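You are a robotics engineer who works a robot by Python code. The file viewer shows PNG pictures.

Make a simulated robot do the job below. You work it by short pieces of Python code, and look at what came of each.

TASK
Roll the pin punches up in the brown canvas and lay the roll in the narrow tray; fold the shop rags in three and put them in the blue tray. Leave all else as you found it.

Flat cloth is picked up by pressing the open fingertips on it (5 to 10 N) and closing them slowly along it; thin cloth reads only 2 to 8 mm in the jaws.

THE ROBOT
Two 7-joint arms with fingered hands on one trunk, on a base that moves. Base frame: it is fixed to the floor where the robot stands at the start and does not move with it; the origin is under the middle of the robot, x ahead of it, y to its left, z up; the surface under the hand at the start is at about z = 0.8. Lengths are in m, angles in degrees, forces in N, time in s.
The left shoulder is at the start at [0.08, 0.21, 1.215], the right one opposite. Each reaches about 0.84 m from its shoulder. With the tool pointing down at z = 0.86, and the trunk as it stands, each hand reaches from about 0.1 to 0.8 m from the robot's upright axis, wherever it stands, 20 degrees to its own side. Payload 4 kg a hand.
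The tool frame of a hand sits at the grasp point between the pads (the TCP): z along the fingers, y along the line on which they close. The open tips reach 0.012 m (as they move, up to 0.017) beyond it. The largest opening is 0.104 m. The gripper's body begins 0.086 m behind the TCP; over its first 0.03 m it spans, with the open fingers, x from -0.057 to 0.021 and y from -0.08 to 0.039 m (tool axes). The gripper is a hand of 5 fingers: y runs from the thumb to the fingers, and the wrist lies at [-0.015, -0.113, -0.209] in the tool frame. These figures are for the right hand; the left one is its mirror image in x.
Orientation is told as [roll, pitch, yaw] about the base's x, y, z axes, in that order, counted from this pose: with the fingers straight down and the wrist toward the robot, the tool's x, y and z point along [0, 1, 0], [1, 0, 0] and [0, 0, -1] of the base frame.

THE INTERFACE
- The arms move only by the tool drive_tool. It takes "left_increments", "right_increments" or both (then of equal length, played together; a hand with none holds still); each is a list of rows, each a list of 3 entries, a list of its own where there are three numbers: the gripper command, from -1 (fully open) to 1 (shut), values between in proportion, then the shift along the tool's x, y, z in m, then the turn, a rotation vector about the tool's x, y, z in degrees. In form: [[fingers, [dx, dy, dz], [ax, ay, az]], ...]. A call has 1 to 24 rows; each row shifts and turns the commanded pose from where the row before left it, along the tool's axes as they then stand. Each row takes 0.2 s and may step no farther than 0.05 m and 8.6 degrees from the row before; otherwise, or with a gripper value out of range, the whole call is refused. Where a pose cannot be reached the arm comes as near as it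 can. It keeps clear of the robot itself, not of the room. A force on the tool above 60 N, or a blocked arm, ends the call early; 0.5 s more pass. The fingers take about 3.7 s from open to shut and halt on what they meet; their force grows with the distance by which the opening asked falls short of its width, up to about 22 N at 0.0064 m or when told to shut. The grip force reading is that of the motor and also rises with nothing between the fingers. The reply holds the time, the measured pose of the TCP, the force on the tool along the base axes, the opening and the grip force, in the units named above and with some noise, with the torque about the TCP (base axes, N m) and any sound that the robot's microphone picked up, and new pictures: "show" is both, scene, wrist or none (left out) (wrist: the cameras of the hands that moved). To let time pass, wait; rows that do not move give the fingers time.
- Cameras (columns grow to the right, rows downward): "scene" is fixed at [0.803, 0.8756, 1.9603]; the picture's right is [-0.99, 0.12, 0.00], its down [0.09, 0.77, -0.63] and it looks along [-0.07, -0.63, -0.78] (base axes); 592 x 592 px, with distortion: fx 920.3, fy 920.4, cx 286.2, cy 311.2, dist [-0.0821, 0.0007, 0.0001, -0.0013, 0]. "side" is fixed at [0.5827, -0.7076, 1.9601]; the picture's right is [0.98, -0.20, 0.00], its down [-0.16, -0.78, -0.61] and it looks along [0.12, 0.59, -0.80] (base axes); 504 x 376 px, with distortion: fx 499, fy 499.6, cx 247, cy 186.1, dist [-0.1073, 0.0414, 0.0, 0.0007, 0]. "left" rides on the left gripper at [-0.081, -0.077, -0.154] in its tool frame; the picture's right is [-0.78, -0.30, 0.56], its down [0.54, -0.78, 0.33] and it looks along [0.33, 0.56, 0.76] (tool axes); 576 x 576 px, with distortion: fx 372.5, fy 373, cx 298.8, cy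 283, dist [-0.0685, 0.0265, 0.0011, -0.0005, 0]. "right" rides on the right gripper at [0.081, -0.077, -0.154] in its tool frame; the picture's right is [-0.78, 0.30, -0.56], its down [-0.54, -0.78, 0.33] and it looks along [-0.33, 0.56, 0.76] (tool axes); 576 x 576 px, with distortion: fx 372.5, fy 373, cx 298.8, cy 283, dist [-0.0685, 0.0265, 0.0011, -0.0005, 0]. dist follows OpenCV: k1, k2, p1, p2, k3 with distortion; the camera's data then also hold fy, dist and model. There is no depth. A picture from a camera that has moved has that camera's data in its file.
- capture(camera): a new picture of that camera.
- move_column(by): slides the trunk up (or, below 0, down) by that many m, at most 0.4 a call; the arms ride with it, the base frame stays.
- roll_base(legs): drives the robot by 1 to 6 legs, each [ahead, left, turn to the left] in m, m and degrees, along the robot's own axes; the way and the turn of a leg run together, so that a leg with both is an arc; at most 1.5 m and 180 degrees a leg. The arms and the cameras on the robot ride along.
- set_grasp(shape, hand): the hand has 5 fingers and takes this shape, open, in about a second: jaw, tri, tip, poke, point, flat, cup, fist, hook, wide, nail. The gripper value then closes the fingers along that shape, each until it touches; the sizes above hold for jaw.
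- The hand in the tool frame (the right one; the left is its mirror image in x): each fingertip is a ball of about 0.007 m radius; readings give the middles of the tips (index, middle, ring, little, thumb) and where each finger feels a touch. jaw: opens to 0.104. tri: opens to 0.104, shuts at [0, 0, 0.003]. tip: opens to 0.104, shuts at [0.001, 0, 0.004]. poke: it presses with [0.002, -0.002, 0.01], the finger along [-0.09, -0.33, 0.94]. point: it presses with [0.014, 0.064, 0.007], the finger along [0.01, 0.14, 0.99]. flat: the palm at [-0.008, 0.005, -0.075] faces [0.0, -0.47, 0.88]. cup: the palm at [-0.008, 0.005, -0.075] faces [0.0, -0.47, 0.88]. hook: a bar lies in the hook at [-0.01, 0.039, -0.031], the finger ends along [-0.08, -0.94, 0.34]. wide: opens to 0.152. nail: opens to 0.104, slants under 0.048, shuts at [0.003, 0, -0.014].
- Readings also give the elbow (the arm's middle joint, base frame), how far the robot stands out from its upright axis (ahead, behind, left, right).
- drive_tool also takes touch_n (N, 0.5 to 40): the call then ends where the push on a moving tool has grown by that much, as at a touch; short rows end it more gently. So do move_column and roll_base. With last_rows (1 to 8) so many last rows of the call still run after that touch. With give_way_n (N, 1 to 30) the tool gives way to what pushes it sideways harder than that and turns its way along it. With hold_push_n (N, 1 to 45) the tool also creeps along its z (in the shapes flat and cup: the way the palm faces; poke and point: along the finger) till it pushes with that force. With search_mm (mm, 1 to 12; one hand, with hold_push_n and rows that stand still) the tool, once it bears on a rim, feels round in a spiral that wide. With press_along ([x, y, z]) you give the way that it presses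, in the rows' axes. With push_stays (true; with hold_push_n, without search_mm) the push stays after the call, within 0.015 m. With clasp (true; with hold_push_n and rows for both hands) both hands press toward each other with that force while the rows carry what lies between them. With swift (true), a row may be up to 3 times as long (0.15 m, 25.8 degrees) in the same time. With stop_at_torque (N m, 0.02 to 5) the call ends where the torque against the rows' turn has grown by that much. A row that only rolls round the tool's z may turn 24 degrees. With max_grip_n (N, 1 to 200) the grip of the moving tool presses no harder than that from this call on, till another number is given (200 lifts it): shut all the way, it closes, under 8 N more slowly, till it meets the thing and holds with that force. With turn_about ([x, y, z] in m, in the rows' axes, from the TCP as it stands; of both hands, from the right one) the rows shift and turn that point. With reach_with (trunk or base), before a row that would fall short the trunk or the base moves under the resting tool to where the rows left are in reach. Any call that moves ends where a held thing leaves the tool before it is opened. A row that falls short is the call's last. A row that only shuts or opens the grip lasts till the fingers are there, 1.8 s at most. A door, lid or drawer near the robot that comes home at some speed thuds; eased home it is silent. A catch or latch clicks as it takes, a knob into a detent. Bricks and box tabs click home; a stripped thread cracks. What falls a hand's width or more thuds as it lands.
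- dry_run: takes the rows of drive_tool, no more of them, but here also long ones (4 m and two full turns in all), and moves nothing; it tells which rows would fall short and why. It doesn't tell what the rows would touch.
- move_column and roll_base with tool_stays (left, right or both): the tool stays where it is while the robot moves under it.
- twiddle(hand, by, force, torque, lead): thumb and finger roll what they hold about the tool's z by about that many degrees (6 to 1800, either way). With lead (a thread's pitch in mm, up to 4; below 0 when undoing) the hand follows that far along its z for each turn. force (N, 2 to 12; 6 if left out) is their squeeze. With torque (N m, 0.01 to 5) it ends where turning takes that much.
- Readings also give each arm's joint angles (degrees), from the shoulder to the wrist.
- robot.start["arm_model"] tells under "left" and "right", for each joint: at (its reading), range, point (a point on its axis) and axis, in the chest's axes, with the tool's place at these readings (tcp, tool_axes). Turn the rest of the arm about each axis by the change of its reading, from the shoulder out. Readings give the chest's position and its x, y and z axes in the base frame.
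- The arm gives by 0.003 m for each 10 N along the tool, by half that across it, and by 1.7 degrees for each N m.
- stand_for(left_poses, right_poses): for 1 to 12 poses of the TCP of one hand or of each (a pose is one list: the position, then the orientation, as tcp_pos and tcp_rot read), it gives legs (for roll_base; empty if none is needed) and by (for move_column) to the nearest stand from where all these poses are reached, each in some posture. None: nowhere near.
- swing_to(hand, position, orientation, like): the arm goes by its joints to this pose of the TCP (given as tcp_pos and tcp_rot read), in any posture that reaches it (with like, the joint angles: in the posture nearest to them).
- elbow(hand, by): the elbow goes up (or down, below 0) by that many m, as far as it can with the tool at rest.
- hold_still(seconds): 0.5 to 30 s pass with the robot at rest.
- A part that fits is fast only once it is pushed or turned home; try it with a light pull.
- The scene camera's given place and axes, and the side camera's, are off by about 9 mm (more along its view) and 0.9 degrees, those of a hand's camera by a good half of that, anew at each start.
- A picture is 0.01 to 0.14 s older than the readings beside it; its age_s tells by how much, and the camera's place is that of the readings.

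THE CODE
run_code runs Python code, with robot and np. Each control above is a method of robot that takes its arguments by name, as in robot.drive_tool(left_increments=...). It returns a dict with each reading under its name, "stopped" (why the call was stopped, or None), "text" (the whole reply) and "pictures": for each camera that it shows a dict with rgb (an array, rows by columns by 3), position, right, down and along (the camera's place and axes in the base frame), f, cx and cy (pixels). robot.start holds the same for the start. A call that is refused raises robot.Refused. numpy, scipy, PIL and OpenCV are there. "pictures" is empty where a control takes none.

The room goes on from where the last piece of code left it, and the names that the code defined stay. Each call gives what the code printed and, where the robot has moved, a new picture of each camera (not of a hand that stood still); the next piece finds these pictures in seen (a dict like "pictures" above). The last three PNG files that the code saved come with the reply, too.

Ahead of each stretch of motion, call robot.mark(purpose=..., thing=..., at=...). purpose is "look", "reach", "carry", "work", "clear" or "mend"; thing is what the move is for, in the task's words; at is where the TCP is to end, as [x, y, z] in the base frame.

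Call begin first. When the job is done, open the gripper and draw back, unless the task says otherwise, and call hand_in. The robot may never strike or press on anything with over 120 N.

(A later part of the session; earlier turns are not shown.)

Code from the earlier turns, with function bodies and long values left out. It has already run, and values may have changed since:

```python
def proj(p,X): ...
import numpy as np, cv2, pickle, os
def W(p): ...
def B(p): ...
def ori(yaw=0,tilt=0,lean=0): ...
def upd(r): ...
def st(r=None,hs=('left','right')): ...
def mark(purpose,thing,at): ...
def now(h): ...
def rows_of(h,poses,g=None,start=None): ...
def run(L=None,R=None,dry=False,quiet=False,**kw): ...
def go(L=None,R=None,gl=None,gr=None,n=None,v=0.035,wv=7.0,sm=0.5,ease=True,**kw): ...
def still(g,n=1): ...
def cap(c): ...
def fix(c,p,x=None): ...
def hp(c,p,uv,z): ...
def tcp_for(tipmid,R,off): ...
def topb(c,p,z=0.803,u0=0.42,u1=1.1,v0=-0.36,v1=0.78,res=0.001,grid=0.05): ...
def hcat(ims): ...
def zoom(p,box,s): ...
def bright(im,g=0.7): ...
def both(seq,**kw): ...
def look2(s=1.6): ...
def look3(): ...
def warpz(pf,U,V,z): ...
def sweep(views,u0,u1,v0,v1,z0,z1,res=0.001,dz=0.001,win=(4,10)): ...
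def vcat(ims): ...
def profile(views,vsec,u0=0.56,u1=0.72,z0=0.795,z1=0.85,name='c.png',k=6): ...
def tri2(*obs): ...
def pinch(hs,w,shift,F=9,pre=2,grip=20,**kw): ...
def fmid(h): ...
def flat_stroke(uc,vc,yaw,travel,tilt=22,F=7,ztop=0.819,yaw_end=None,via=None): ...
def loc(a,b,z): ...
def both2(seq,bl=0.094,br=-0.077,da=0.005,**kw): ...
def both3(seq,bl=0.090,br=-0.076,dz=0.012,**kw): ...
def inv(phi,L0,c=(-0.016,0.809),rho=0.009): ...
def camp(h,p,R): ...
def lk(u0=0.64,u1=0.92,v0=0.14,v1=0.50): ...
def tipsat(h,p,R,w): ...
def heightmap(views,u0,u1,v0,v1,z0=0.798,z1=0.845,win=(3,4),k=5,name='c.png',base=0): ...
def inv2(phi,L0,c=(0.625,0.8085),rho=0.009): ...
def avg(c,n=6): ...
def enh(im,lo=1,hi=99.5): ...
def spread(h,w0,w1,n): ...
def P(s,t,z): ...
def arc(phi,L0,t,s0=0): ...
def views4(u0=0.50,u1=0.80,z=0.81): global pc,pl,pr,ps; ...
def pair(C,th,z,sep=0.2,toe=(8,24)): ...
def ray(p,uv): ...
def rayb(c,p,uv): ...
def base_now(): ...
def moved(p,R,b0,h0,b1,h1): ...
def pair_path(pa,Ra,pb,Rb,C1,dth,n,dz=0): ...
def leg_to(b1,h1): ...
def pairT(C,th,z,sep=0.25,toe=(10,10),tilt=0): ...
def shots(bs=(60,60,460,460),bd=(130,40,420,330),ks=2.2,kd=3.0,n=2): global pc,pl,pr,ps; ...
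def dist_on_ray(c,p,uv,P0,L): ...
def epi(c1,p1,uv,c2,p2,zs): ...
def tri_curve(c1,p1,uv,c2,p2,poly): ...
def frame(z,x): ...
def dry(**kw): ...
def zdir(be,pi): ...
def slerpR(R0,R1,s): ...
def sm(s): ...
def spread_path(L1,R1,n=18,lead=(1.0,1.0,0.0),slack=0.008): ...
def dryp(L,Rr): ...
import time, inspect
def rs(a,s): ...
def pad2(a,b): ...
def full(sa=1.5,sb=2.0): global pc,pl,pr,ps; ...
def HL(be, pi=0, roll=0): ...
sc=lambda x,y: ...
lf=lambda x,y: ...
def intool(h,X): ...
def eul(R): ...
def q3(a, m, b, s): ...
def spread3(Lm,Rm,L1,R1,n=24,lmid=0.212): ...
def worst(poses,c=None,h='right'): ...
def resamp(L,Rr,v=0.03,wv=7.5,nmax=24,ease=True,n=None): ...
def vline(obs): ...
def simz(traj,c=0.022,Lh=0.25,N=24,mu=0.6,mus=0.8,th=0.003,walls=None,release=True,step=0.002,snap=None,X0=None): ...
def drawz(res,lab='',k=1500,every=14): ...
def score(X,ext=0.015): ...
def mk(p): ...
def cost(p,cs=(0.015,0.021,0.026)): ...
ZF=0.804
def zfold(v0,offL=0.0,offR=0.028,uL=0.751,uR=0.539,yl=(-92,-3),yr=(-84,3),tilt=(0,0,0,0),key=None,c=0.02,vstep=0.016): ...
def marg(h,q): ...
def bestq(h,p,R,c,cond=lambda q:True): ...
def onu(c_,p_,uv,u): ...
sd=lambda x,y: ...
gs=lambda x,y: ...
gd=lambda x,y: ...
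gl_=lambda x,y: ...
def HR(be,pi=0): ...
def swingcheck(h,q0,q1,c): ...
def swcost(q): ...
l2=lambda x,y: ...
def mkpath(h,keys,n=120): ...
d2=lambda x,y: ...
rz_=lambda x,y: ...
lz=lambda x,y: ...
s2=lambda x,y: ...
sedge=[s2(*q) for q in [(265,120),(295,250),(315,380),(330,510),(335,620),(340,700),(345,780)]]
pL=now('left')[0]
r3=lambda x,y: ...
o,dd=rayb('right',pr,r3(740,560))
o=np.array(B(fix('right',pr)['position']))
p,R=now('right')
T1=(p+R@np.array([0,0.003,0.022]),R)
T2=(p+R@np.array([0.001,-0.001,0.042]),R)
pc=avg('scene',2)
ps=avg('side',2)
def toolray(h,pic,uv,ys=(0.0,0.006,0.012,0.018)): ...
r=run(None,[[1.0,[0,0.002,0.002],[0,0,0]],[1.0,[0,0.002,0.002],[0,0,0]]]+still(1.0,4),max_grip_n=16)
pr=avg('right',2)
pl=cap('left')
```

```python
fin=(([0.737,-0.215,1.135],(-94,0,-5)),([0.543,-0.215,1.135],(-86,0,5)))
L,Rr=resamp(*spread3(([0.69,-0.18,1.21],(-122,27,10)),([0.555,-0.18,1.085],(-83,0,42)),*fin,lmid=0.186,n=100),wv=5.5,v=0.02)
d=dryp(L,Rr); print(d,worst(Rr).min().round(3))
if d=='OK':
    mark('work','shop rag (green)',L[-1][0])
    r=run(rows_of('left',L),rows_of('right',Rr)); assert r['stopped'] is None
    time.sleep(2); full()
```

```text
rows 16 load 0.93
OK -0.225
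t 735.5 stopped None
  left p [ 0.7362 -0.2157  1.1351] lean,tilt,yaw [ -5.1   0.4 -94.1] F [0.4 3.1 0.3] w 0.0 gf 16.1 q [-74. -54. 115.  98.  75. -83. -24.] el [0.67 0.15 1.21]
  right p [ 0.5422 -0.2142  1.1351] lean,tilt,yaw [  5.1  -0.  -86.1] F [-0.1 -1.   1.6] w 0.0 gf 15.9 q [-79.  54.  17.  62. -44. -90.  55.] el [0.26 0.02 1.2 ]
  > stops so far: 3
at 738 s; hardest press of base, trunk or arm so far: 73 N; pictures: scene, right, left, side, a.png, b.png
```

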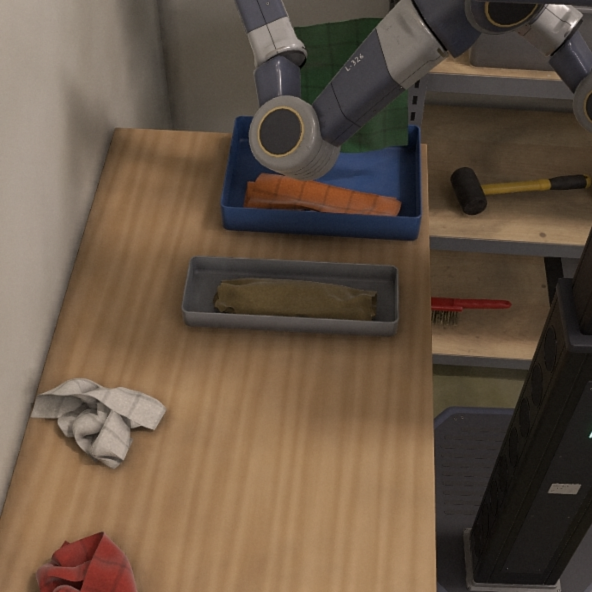

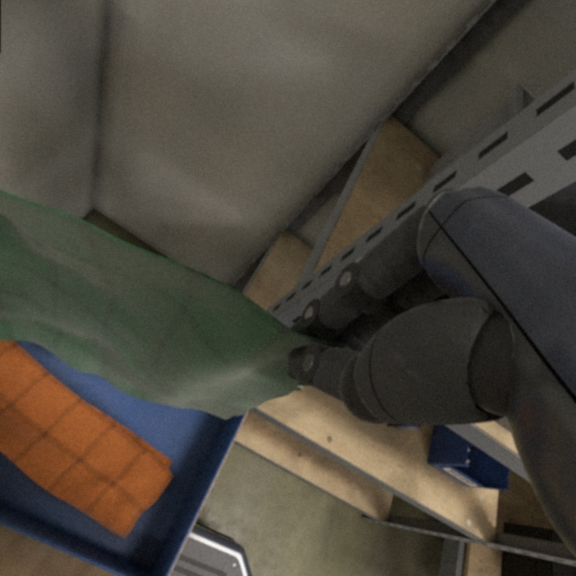

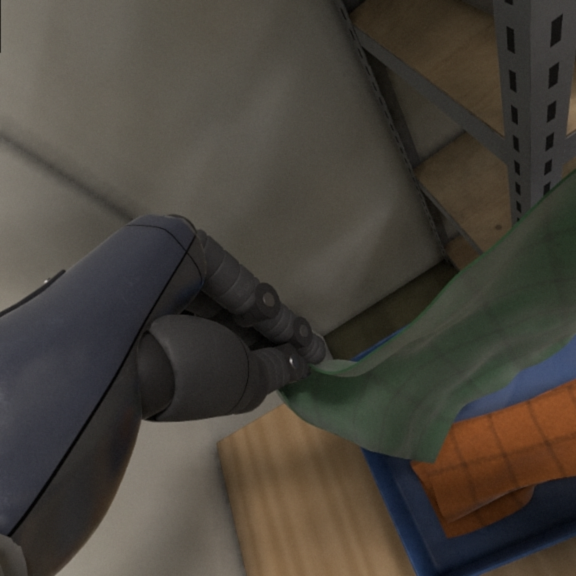

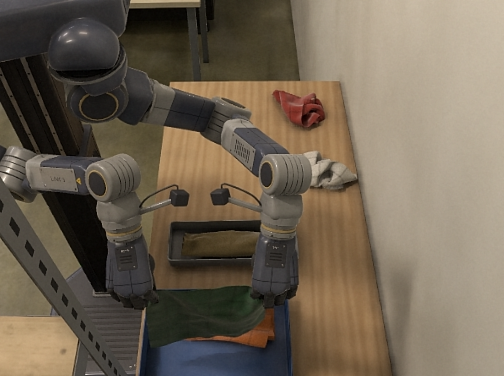

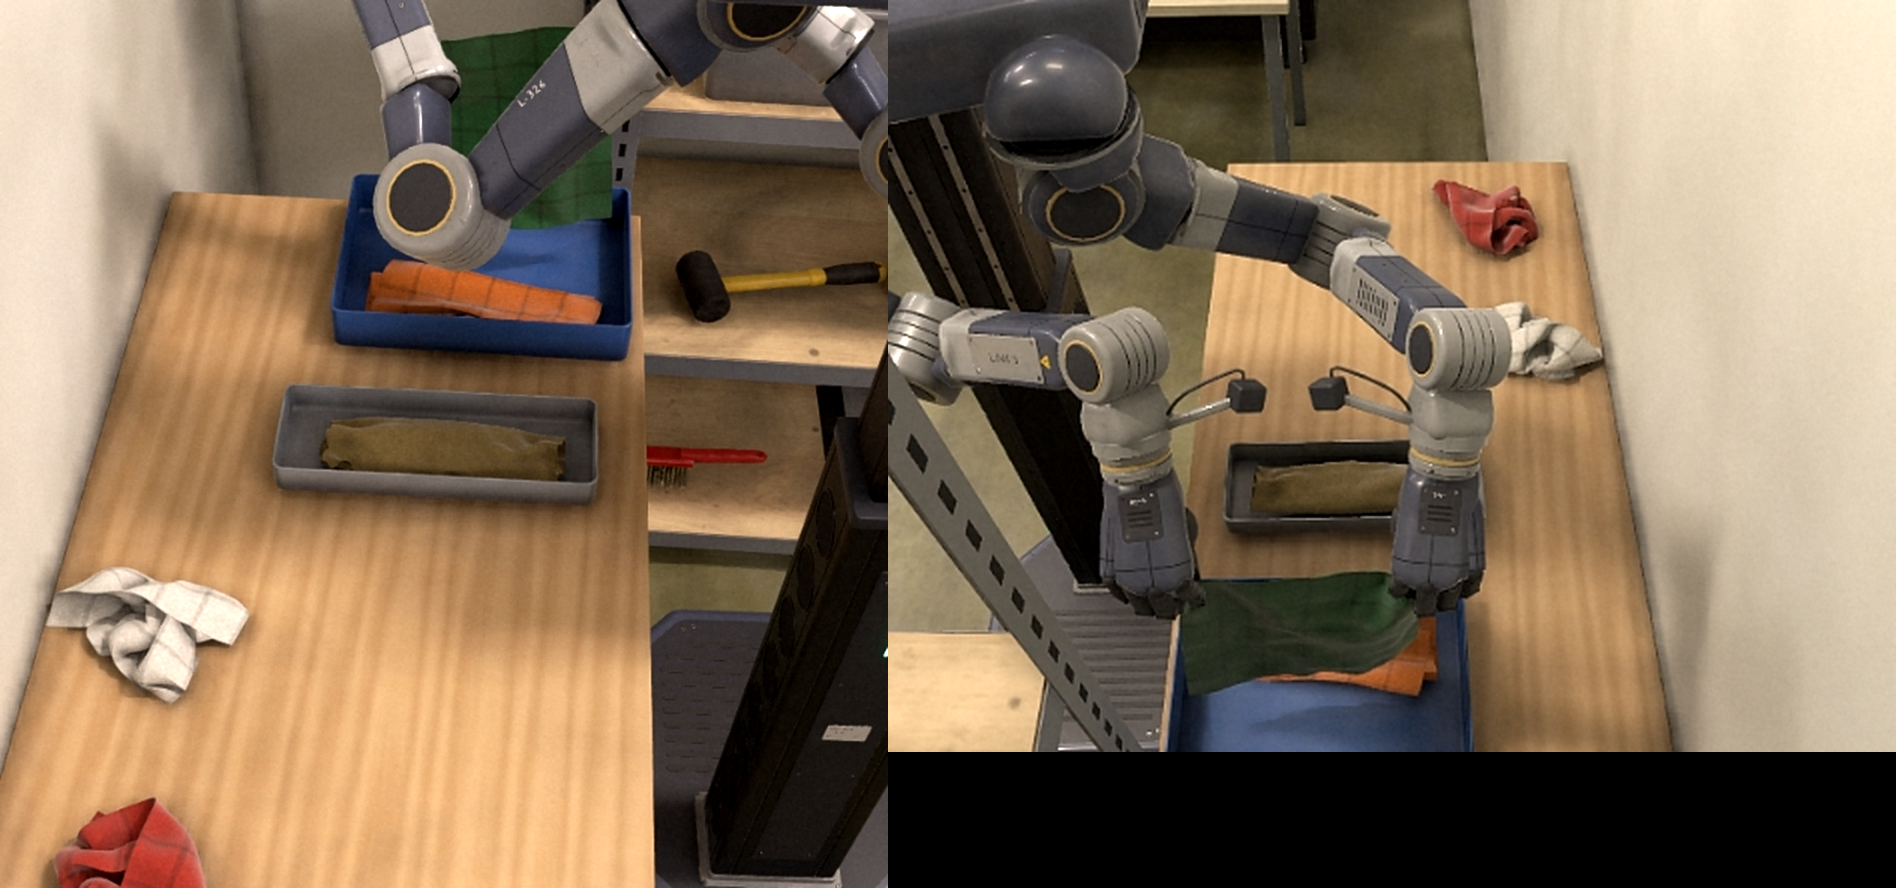

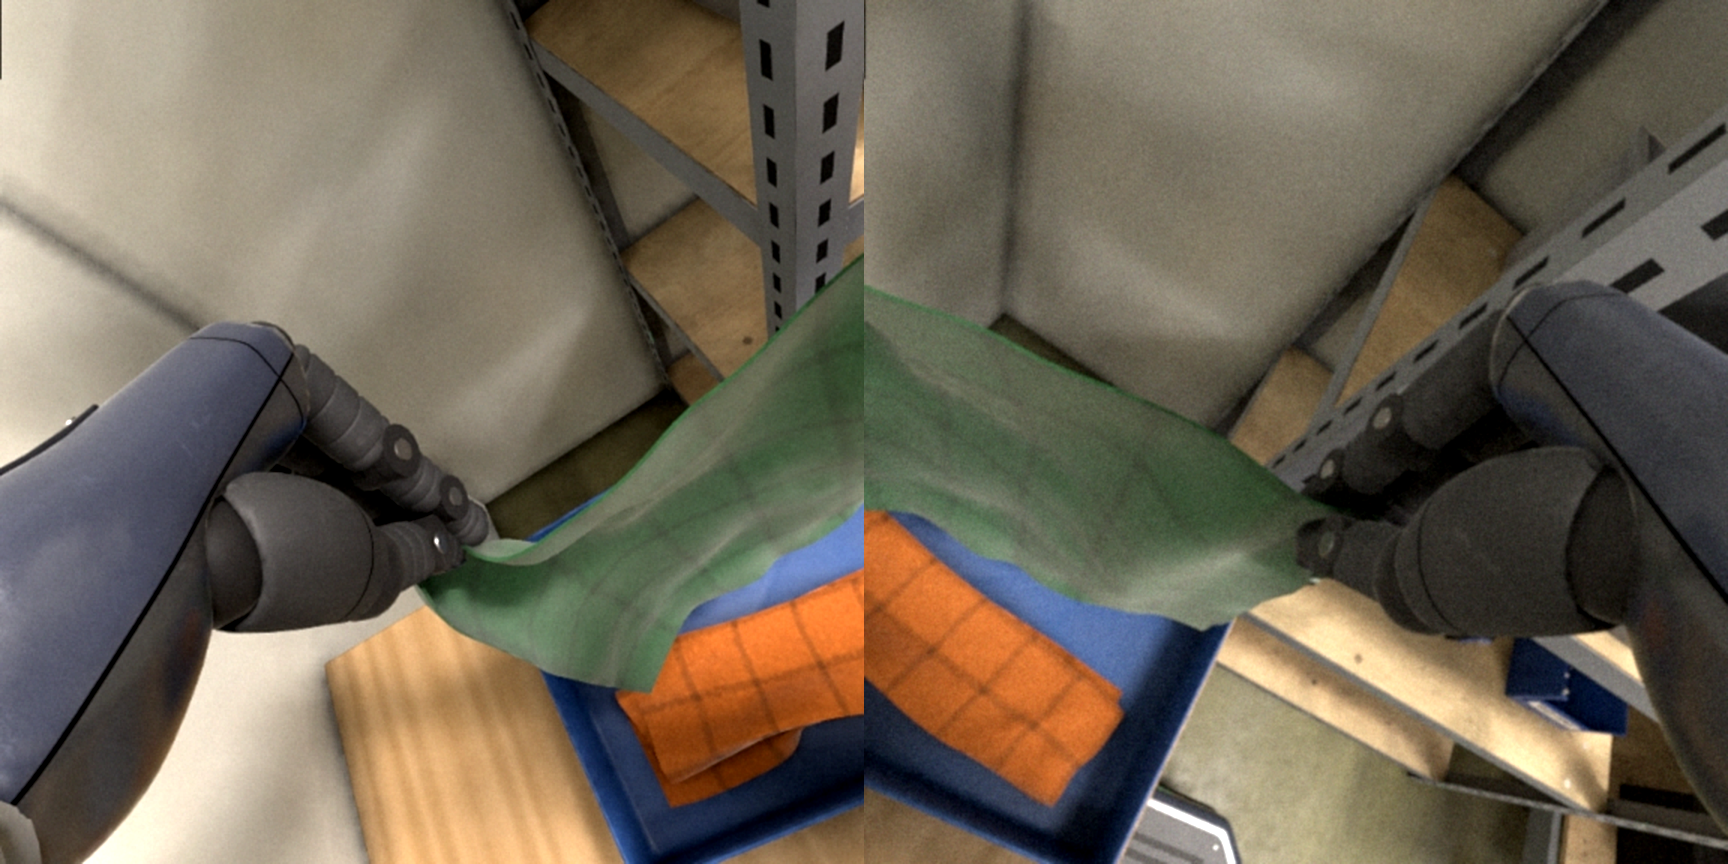

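```python
ps=avg('side',4); pc=avg('scene',2)
hcat([enh(bright(zoom(pc,(240,0,430,180),4.5),0.55)),enh(bright(zoom(ps,(130,270,300,365),6),0.55))]).save('c.png')
print('F',tri2(('scene',pc,(408,145)),('side',ps,(151,347)),('right',pr,(227,420))))
for z in (0.86,0.87,0.88,0.89): print('H',hp('left',pl,(435,461),z).round(3),proj(fix('side',ps),W(hp('left',pl,(435,461),z))).round(1))
```

```text
F (array([ 0.499 , -0.2234,  0.8851]), [0.0013, 0.0023, 0.0011])
H [ 0.747 -0.169  0.86 ] [[260.3 325.4]]
H [ 0.745 -0.168  0.87 ] [[259.7 323.5]]
H [ 0.744 -0.167  0.88 ] [[259.  321.5]]
H [ 0.742 -0.167  0.89 ] [[258.3 319.5]]
at 738 s; hardest press of base, trunk or arm so far: 73 N; pictures: c.png
```

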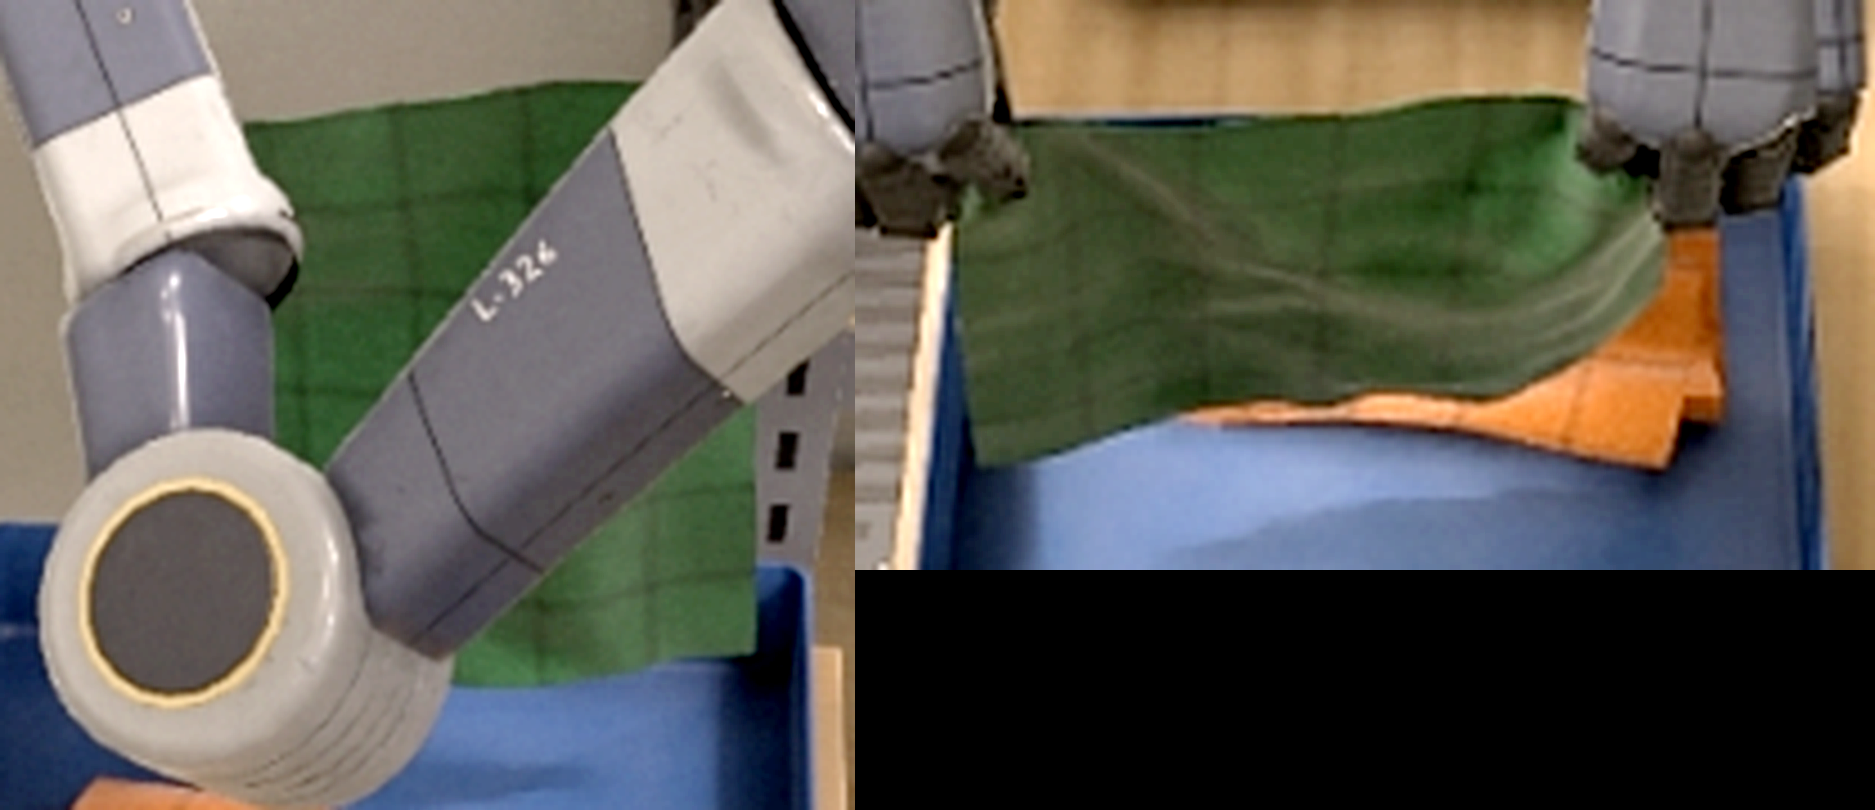

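```python
TL=([0.749,-0.222,1.135],ori(-110,0,-3)); TR=([0.546,-0.203,1.114],ori(-88,0,3))
print(np.linalg.norm(np.array(TL[0])-TR[0]))
mark('carry','shop rag (green)',np.array(TL[0])-[0,0,0.035])
r=go(L=[TL],R=[TR],n=5); assert r['stopped'] is None
r=upd(robot.move_column(by=-0.03)); st(); assert r['stopped'] is None
time.sleep(1.5); pl=cap('left'); pr=cap('right'); ps=avg('side',3); pc=avg('scene',2)
hcat([enh(bright(zoom(pc,(240,20,430,200),4.5),0.55)),enh(bright(zoom(ps,(130,270,300,365),6),0.55))]).save('c.png')
```

```text
0.20496585081422705
t 739.7 stopped None
  left p [ 0.7492 -0.2218  1.1348] lean,tilt,yaw [  -3.1   -0.3 -109.6] F [-3.6  1.2 -0.2] w 0.0 gf 15.7 q [-81. -56. 120.  88.  80. -89. -42.] el [0.69 0.12 1.22]
  right p [ 0.5469 -0.2037  1.1146] lean,tilt,yaw [  3.3   0.3 -87.8] F [ 2.5 -1.8  2.4] w 0.0 gf 16.4 q [-80.  54.  16.  58. -46. -90.  60.] el [0.26 0.03 1.2 ]
  > stops so far: 3
t 741.0 stopped None
  left p [ 0.7487 -0.2212  1.1054] lean,tilt,yaw [  -3.    -0.  -109.8] F [-1.6  2.1 -0.7] w 0.0 gf 15.6 q [-81. -56. 120.  88.  81. -89. -42.] el [0.69 0.12 1.19]
  right p [ 0.5465 -0.2029  1.0844] lean,tilt,yaw [  3.2   0.3 -87.8] F [ 3.2 -1.8  0.8] w 0.0 gf 16.5 q [-80.  54.  16.  58. -46. -90.  60.] el [0.26 0.03 1.17]
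  > stops so far: 3
at 742 s; hardest press of base, trunk or arm so far: 73 N; pictures: scene, right, left, side, c.png
```

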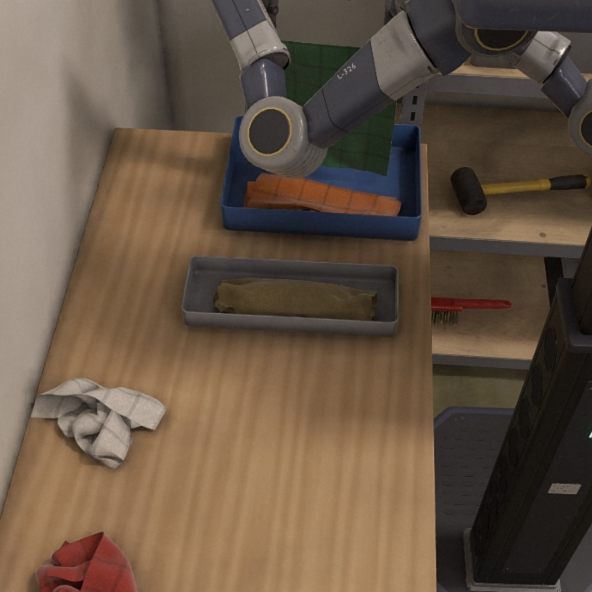

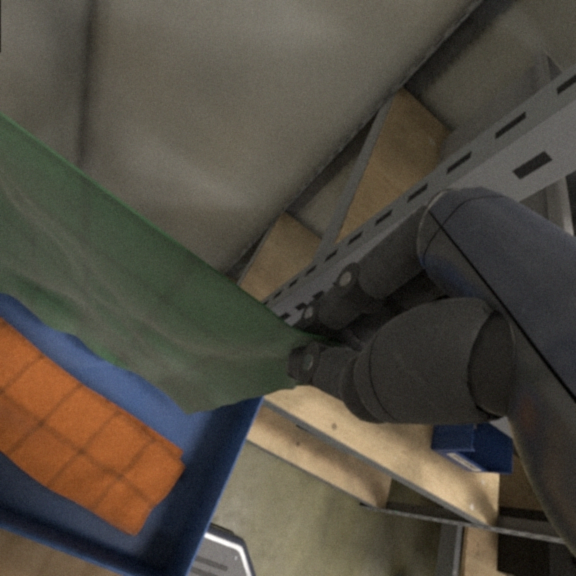

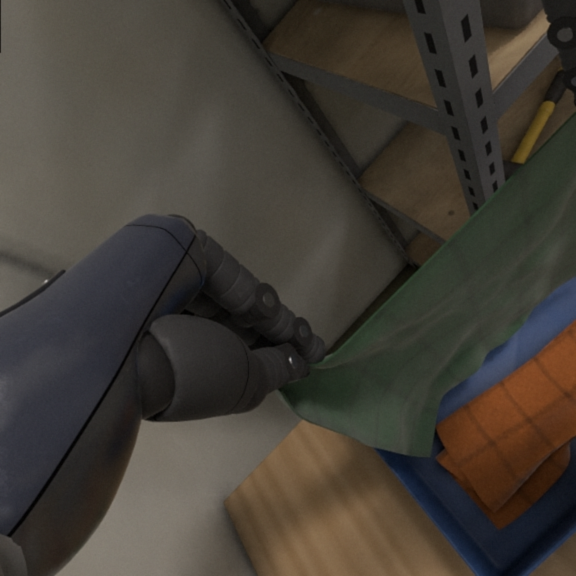

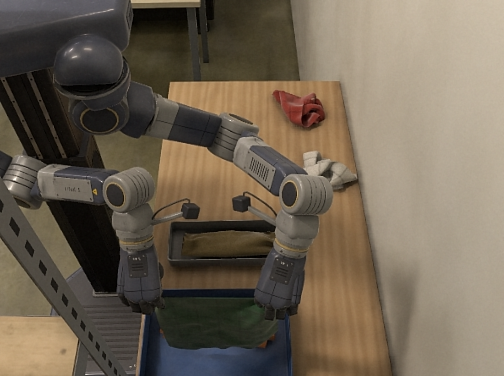

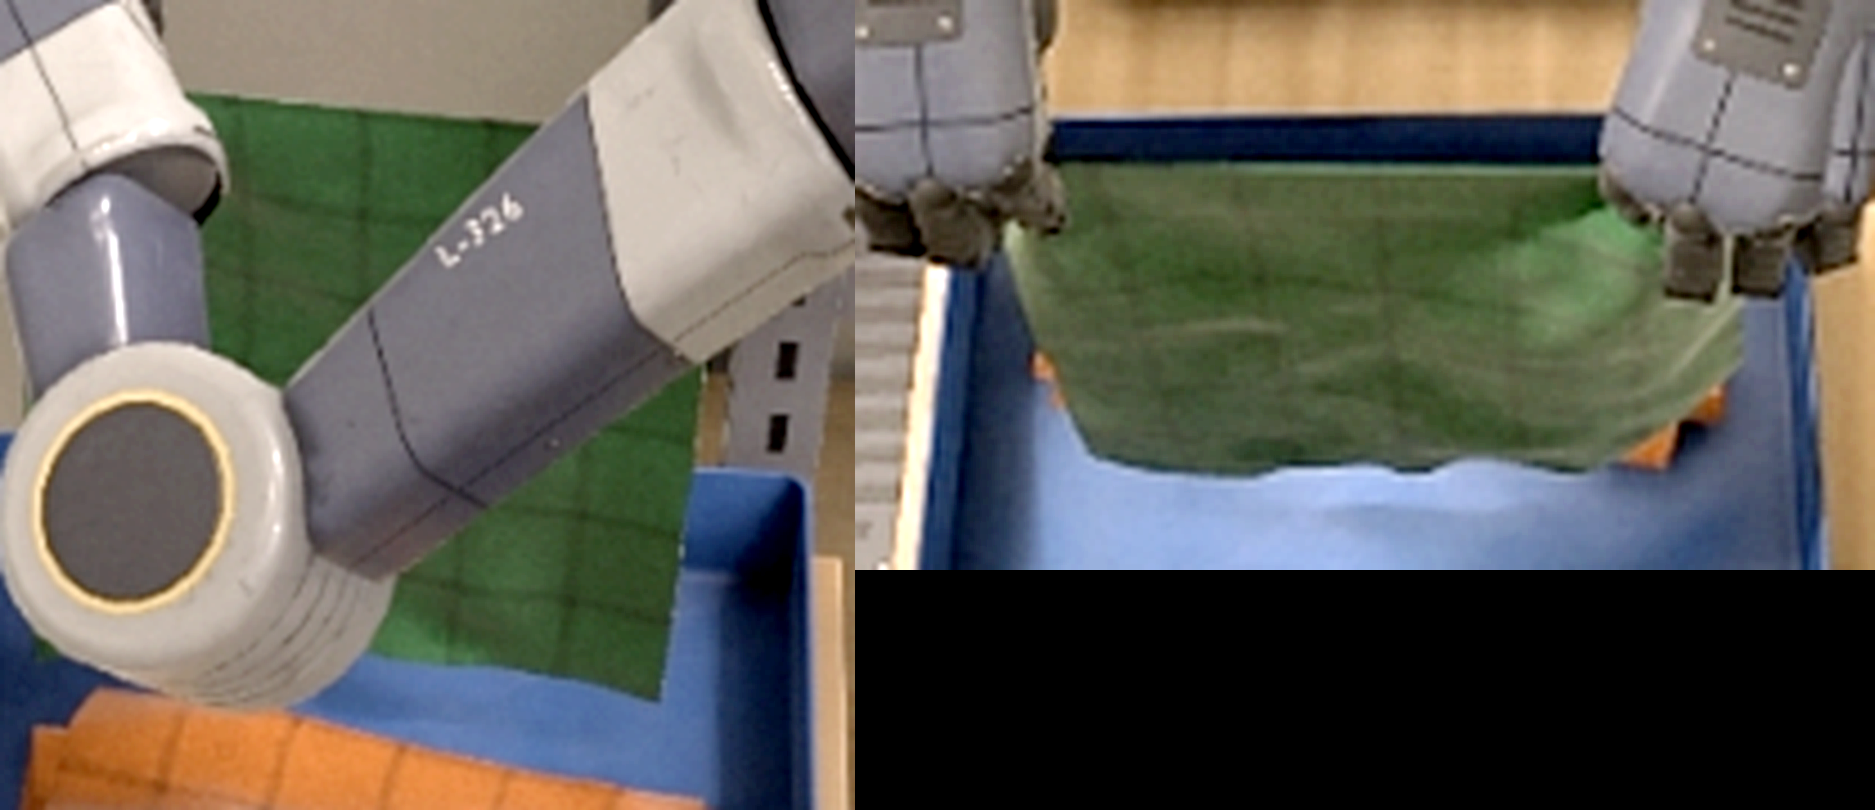

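```python
s2=lambda x,y:(240+x/4.5,20+y/4.5); d2=lambda x,y:(130+(x-855)/6,270+y/6)
print('F',tri2(('scene',pc,s2(660,702)),('side',ps,d2(1093,457)),('right',pr,(188,412))))
print('H',tri2(('scene',pc,s2(35,660)),('left',pl,(431,458))))
print('mid',[ (hp('side',ps,d2(1400,470),z).round(3),hp('scene',pc,s2(385,657),z).round(3)) for z in (0.835,0.84,0.845)])
ims=[]
for lab,last in [('z.05 x.060',(0.060,0.05,0)),('z.05 x.066 t10',(0.066,0.05,10)),('z.055 x.058',(0.058,0.055,0)),('z.045 x.066 t15',(0.066,0.045,15))]:
    key=[(0,0.262,0),(0,0.254,0),(0.02,0.243,5),(0.088,0.171,20),(-0.025,0.078,0),last]
    for c_ in (0.015,0.02,0.024):
        res=simz(key,c=c_,Lh=0.247); print(lab,c_,np.round(score(res[0][-1],0.018),3))
        if c_==0.02: ims.append(drawz(res,lab))
hcat(ims).save('c.png')
```

```text
F (array([ 0.5327, -0.2028,  0.8284]), [0.0019, 0.0018, 0.0001])
H (array([ 0.7775, -0.1809,  0.8564]), [0.0003, 0.0003])
mid [(array([ 0.654, -0.213,  0.835]), array([ 0.641, -0.215,  0.835])), (array([ 0.655, -0.214,  0.84 ]), array([ 0.641, -0.209,  0.84 ])), (array([ 0.655, -0.216,  0.845]), array([ 0.641, -0.204,  0.845]))]
z.05 x.060 0.015 [-0.001  0.084  0.005  0.088  0.016]
z.05 x.060 0.02 [-0.002  0.082  0.002  0.084  0.023]
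z.05 x.060 0.024 [-0.001  0.078  0.001  0.08   0.028]
z.05 x.066 t10 0.015 [-0.001  0.084  0.009  0.098  0.018]
z.05 x.066 t10 0.02 [-0.002  0.082  0.005  0.093  0.023]
z.05 x.066 t10 0.024 [-0.001  0.079  0.003  0.088  0.027]
z.055 x.058 0.015 [-0.001  0.084  0.005  0.085  0.016]
z.055 x.058 0.02 [-0.002  0.081  0.001  0.082  0.023]
z.055 x.058 0.024 [-0.001  0.078 -0.01   0.055  0.027]
z.045 x.066 t15 0.015 [-0.001  0.084  0.011  0.1    0.018]
z.045 x.066 t15 0.02 [-0.002  0.082  0.006  0.094  0.023]
z.045 x.066 t15 0.024 [-0.001  0.079  0.004  0.09   0.027]
at 742 s; hardest press of base, trunk or arm so far: 73 N; pictures: c.png
```

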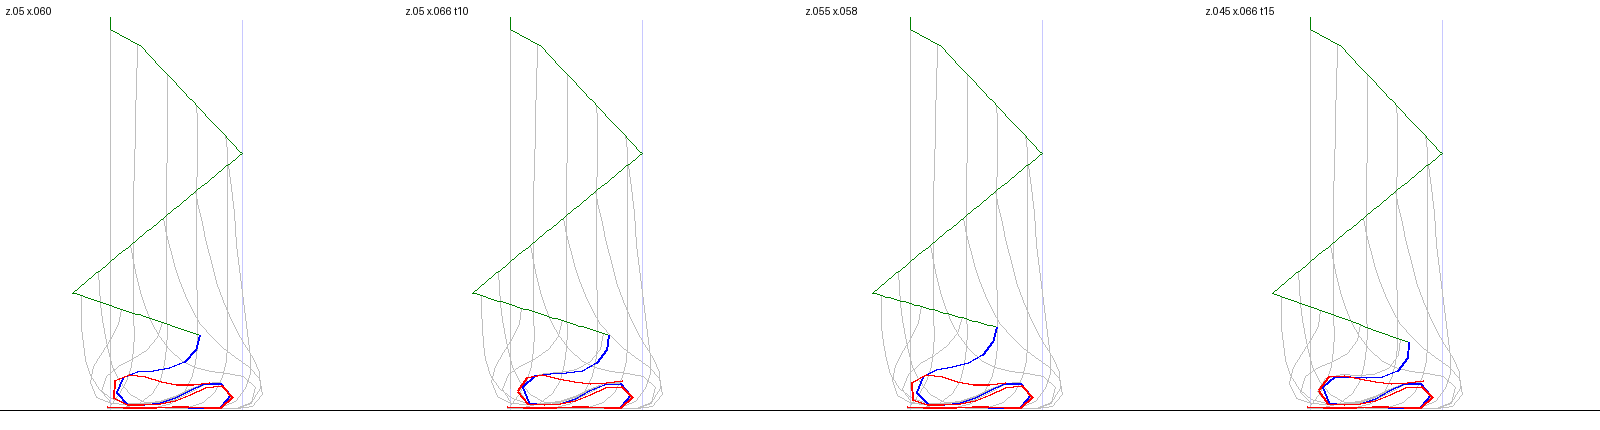

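```python
def zpath(keysL,keysR,v=0.013):
    return resamp(mkpath('left',keysL),mkpath('right',keysR),v=v)
uL,uR=0.748,0.547
KL=[((uL,-0.222,ZF+0.264),(-110,0,-3)),((uL,-0.242,ZF+0.251),(-108,5,-3)),((uL,-0.304,ZF+0.180),(-102,18,-3))]
KR=[((uR,-0.203,ZF+0.254),(-88,0,3)),((uR,-0.223,ZF+0.242),(-88,5,3)),((uR,-0.288,ZF+0.171),(-88,18,3))]
a,b=zpath(KL,KR); d=dryp(a+[(np.array([uL,-0.19,0.89]),ori(-102,0,-3)),(np.array([uL,-0.277,0.854]),ori(-102,0,-3))],b+[(np.array([uR,-0.17,0.88]),ori(-88,0,3)),(np.array([uR,-0.256,0.85]),ori(-88,0,3))]); print(d, max(np.linalg.norm(x[0]-y[0]) for x,y in zip(a,b)))
if d=='OK':
    mark('work','shop rag (green)',a[-1][0])
    r=run(rows_of('left',a),rows_of('right',b)); assert r['stopped'] is None
    time.sleep(0.5); pl=cap('left'); pr=cap('right'); pc=cap('scene'); ps=avg('side',2)
```

```text
rows 14 load 0.94
right hand would fall short: row 16 (row 16: joint 4 at its end (1 is at the shoulder); short by 0.008 m and 0.0 degrees; the last pose is in reach with the trunk moved by -0.15 m; with reach_with the 0.20376418840520663
at 742 s; hardest press of base, trunk or arm so far: 73 N; pictures: scene, side
```

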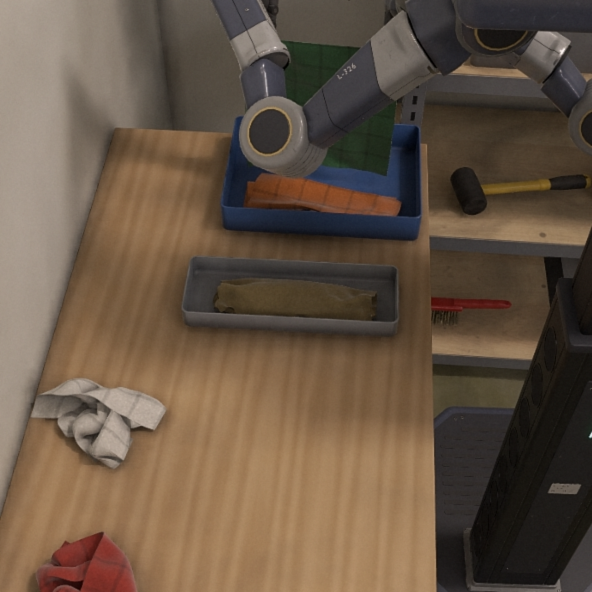

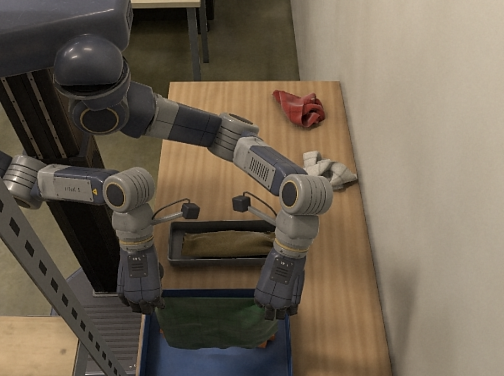

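```python
mark('work','shop rag (green)',a[-1][0])
r=run(rows_of('left',a),rows_of('right',b)); assert r['stopped'] is None
r=upd(robot.move_column(by=-0.07,tool_stays='both')); st(); assert r['stopped'] is None
pl=cap('left'); pr=cap('right'); pc=cap('scene'); ps=avg('side',2)
hcat([enh(bright(zoom(pl,(150,150,576,576),2),0.6)),enh(bright(zoom(pr,(0,150,426,576),2),0.6))]).save('c.png')
```

```text
t 745.2 stopped None
  left p [ 0.7485 -0.3045  0.9826] lean,tilt,yaw [  -2.8   17.7 -102.2] F [-0.   1.7 -0.4] w 0.0 gf 16.1 q [-85. -38. 119.  72.  80. -63. -62.] el [0.62 0.1  1.12]
  right p [ 0.5469 -0.2883  0.9748] lean,tilt,yaw [  2.8  17.7 -88.2] F [-0.5 -0.7  1.7] w 0.0 gf 15.8 q [-72.  48.   8.  37. -60. -66.  82.] el [ 0.23 -0.    1.15]
  > stops so far: 3
t 747.3 stopped None
  left p [ 0.7482 -0.3045  0.9836] lean,tilt,yaw [  -3.2   17.8 -102.1] F [ 0.   1.5 -0.2] w 0.0 gf 15.5 q [-85. -43. 121.  80.  80. -68. -51.] el [0.65 0.1  1.06]
  right p [ 0.547  -0.2884  0.975 ] lean,tilt,yaw [  2.8  17.7 -88.2] F [-1.9 -1.6  0.2] w 0.0 gf 16.0 q [-74.  50.  10.  48. -58. -72.  71.] el [0.24 0.   1.08]
  > stops so far: 3
at 747 s; hardest press of base, trunk or arm so far: 73 N; pictures: scene, right, left, side, c.png
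```

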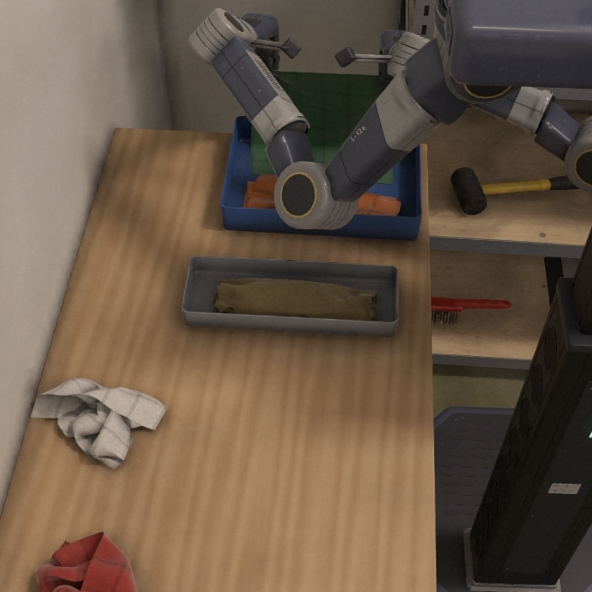

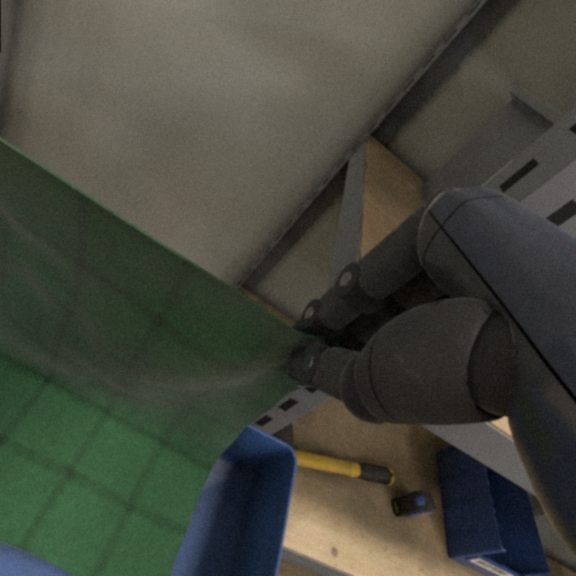

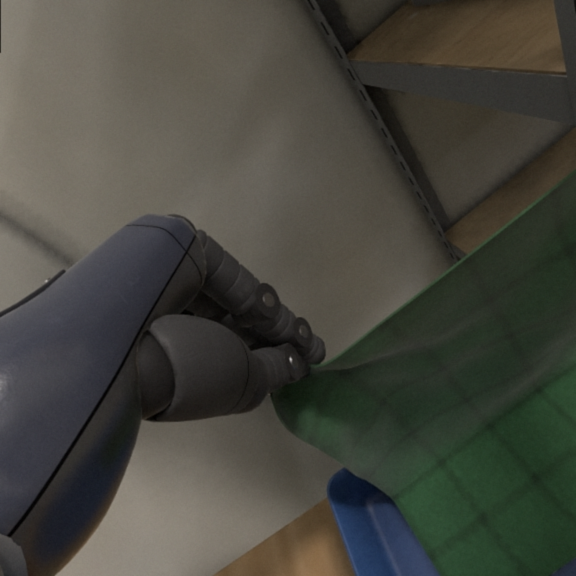

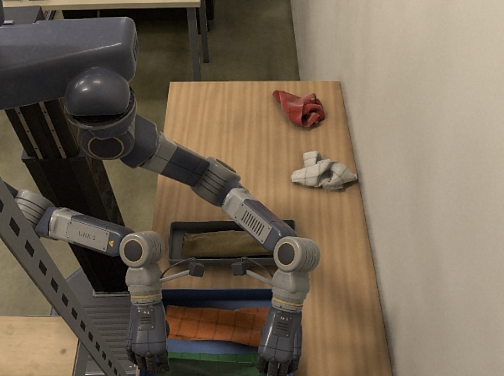

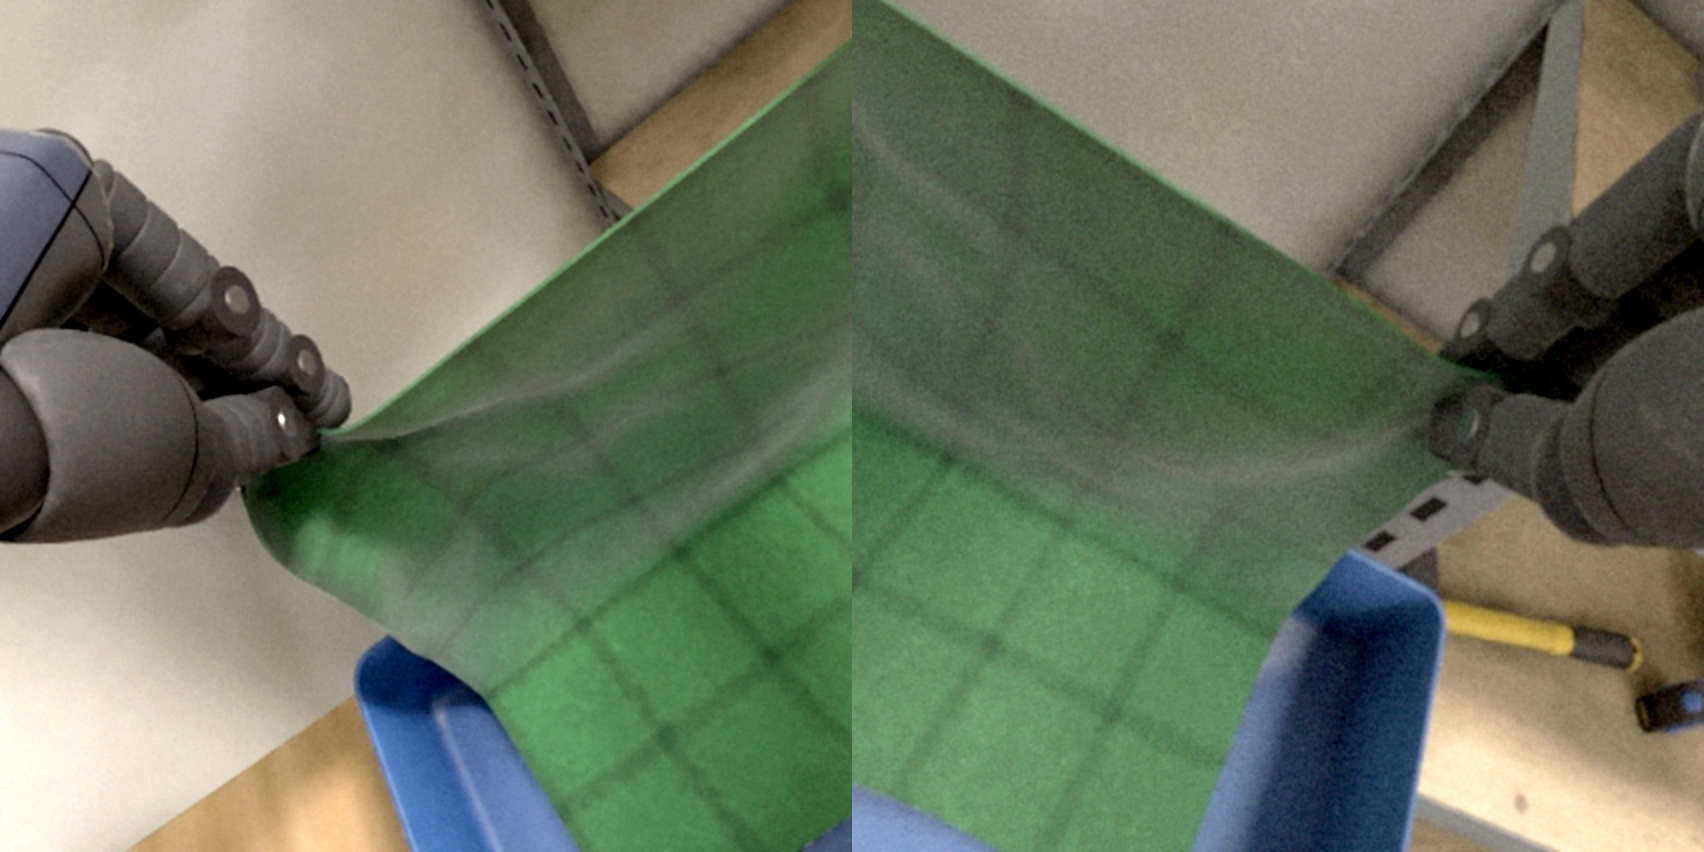

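```python
lq=lambda x,y:(150+x/2,150+y/2); rq=lambda x,y:((x-852)/2,150+y/2)
print('L line1',[hp('left',pl,lq(*q),0.807).round(3) for q in [(560,812),(667,735),(770,657)]],'line2',[hp('left',pl,lq(*q),0.812).round(3) for q in [(490,695),(582,623),(682,550)]],'edge',hp('left',pl,lq(825,840),0.807).round(3))
print('R line1',[hp('right',pr,rq(*q),0.807).round(3) for q in [(1222,765),(1112,713),(992,645)]],'line2',[hp('right',pr,rq(*q),0.812).round(3) for q in [(1278,638),(1178,582),(1068,522)]],'edge',[hp('right',pr,rq(*q),0.807).round(3) for q in [(860,790),(985,850)]])
print('side edge',[hp('side',ps,q,0.807).round(3) for q in [(170,352),(210,353),(255,353)]])
print('scene',hp('scene',pc,(392,184),0.807).round(3),hp('scene',pc,(252,174),0.815).round(3))
```

```text
L line1 [array([ 0.781, -0.252,  0.807]), array([ 0.735, -0.253,  0.807]), array([ 0.692, -0.255,  0.807])] line2 [array([ 0.782, -0.294,  0.812]), array([ 0.738, -0.296,  0.812]), array([ 0.691, -0.296,  0.812])] edge [ 0.714 -0.211  0.807]
R line1 [array([ 0.52 , -0.246,  0.807]), array([ 0.561, -0.248,  0.807]), array([ 0.604, -0.253,  0.807])] line2 [array([ 0.517, -0.29 ,  0.812]), array([ 0.56 , -0.293,  0.812]), array([ 0.604, -0.295,  0.812])] edge [array([ 0.614, -0.21 ,  0.807]), array([ 0.577, -0.207,  0.807])]
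side edge [array([ 0.533, -0.209,  0.807]), array([ 0.628, -0.214,  0.807]), array([ 0.734, -0.216,  0.807])]
scene [ 0.519 -0.206  0.807] [ 0.774 -0.207  0.815]
at 747 s; hardest press of base, trunk or arm so far: 73 N; pictures: none, as the robot has not moved
```

```python
KL=[((uL,-0.185,ZF+0.088),(-102,0,-3)),((uL,-0.232,ZF+0.074),(-102,0,-3)),((uL,-0.277,ZF+0.052),(-102,0,-3))]
KR=[((uR,-0.179,ZF+0.080),(-88,0,3)),((uR,-0.222,ZF+0.068),(-88,0,3)),((uR,-0.263,ZF+0.048),(-88,0,3))]
a1,b1=zpath(KL[:1],KR[:1],v=0.014)
a2=[(np.array(KL[0][0]),ori(*KL[0][1]))]; b2=[(np.array(KR[0][0]),ori(*KR[0][1]))]
for s in np.linspace(0,1,10)[1:]:
    s=0.5*s+0.5*sm(s); a2.append((q3(KL[0][0],KL[1][0],KL[2][0],s),ori(*KL[2][1]))); b2.append((q3(KR[0][0],KR[1][0],KR[2][0],s),ori(*KR[2][1])))
a,b=a1+a2,b1+b2; print(len(a)); d=dryp(a,b); print(d)
if d=='OK':
    mark('work','shop rag (green)',a[-1][0])
    r=run(rows_of('left',a),rows_of('right',b)); assert r['stopped'] is None
    time.sleep(0.5); pl=cap('left'); pr=cap('right'); pc=cap('scene'); ps=avg('side',2)
    hcat([enh(bright(zoom(pl,(150,150,576,576),2),0.6)),enh(bright(zoom(pr,(0,150,426,576),2),0.6))]).save('c.png')
```

```text
rows 12 load 0.97
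22
OK
t 752.3 stopped None
  left p [ 0.7479 -0.2771  0.8552] lean,tilt,yaw [  -2.8    0.1 -101.8] F [-1.9  3.2  1.2] w 0.0 gf 16.0 q [-88. -41. 113.  70.  67. -65. -51.] el [0.64 0.09 1.06]
  right p [ 0.5464 -0.2632  0.8509] lean,tilt,yaw [  3.    0.2 -87.9] F [ 2.  -0.8  0.9] w 0.0 gf 16.2 q [-70.  52.  15.  28. -47. -63.  74.] el [ 0.25 -0.01  1.09]
  > stops so far: 3
at 752 s; hardest press of base, trunk or arm so far: 73 N; pictures: scene, right, left, side, c.png
```

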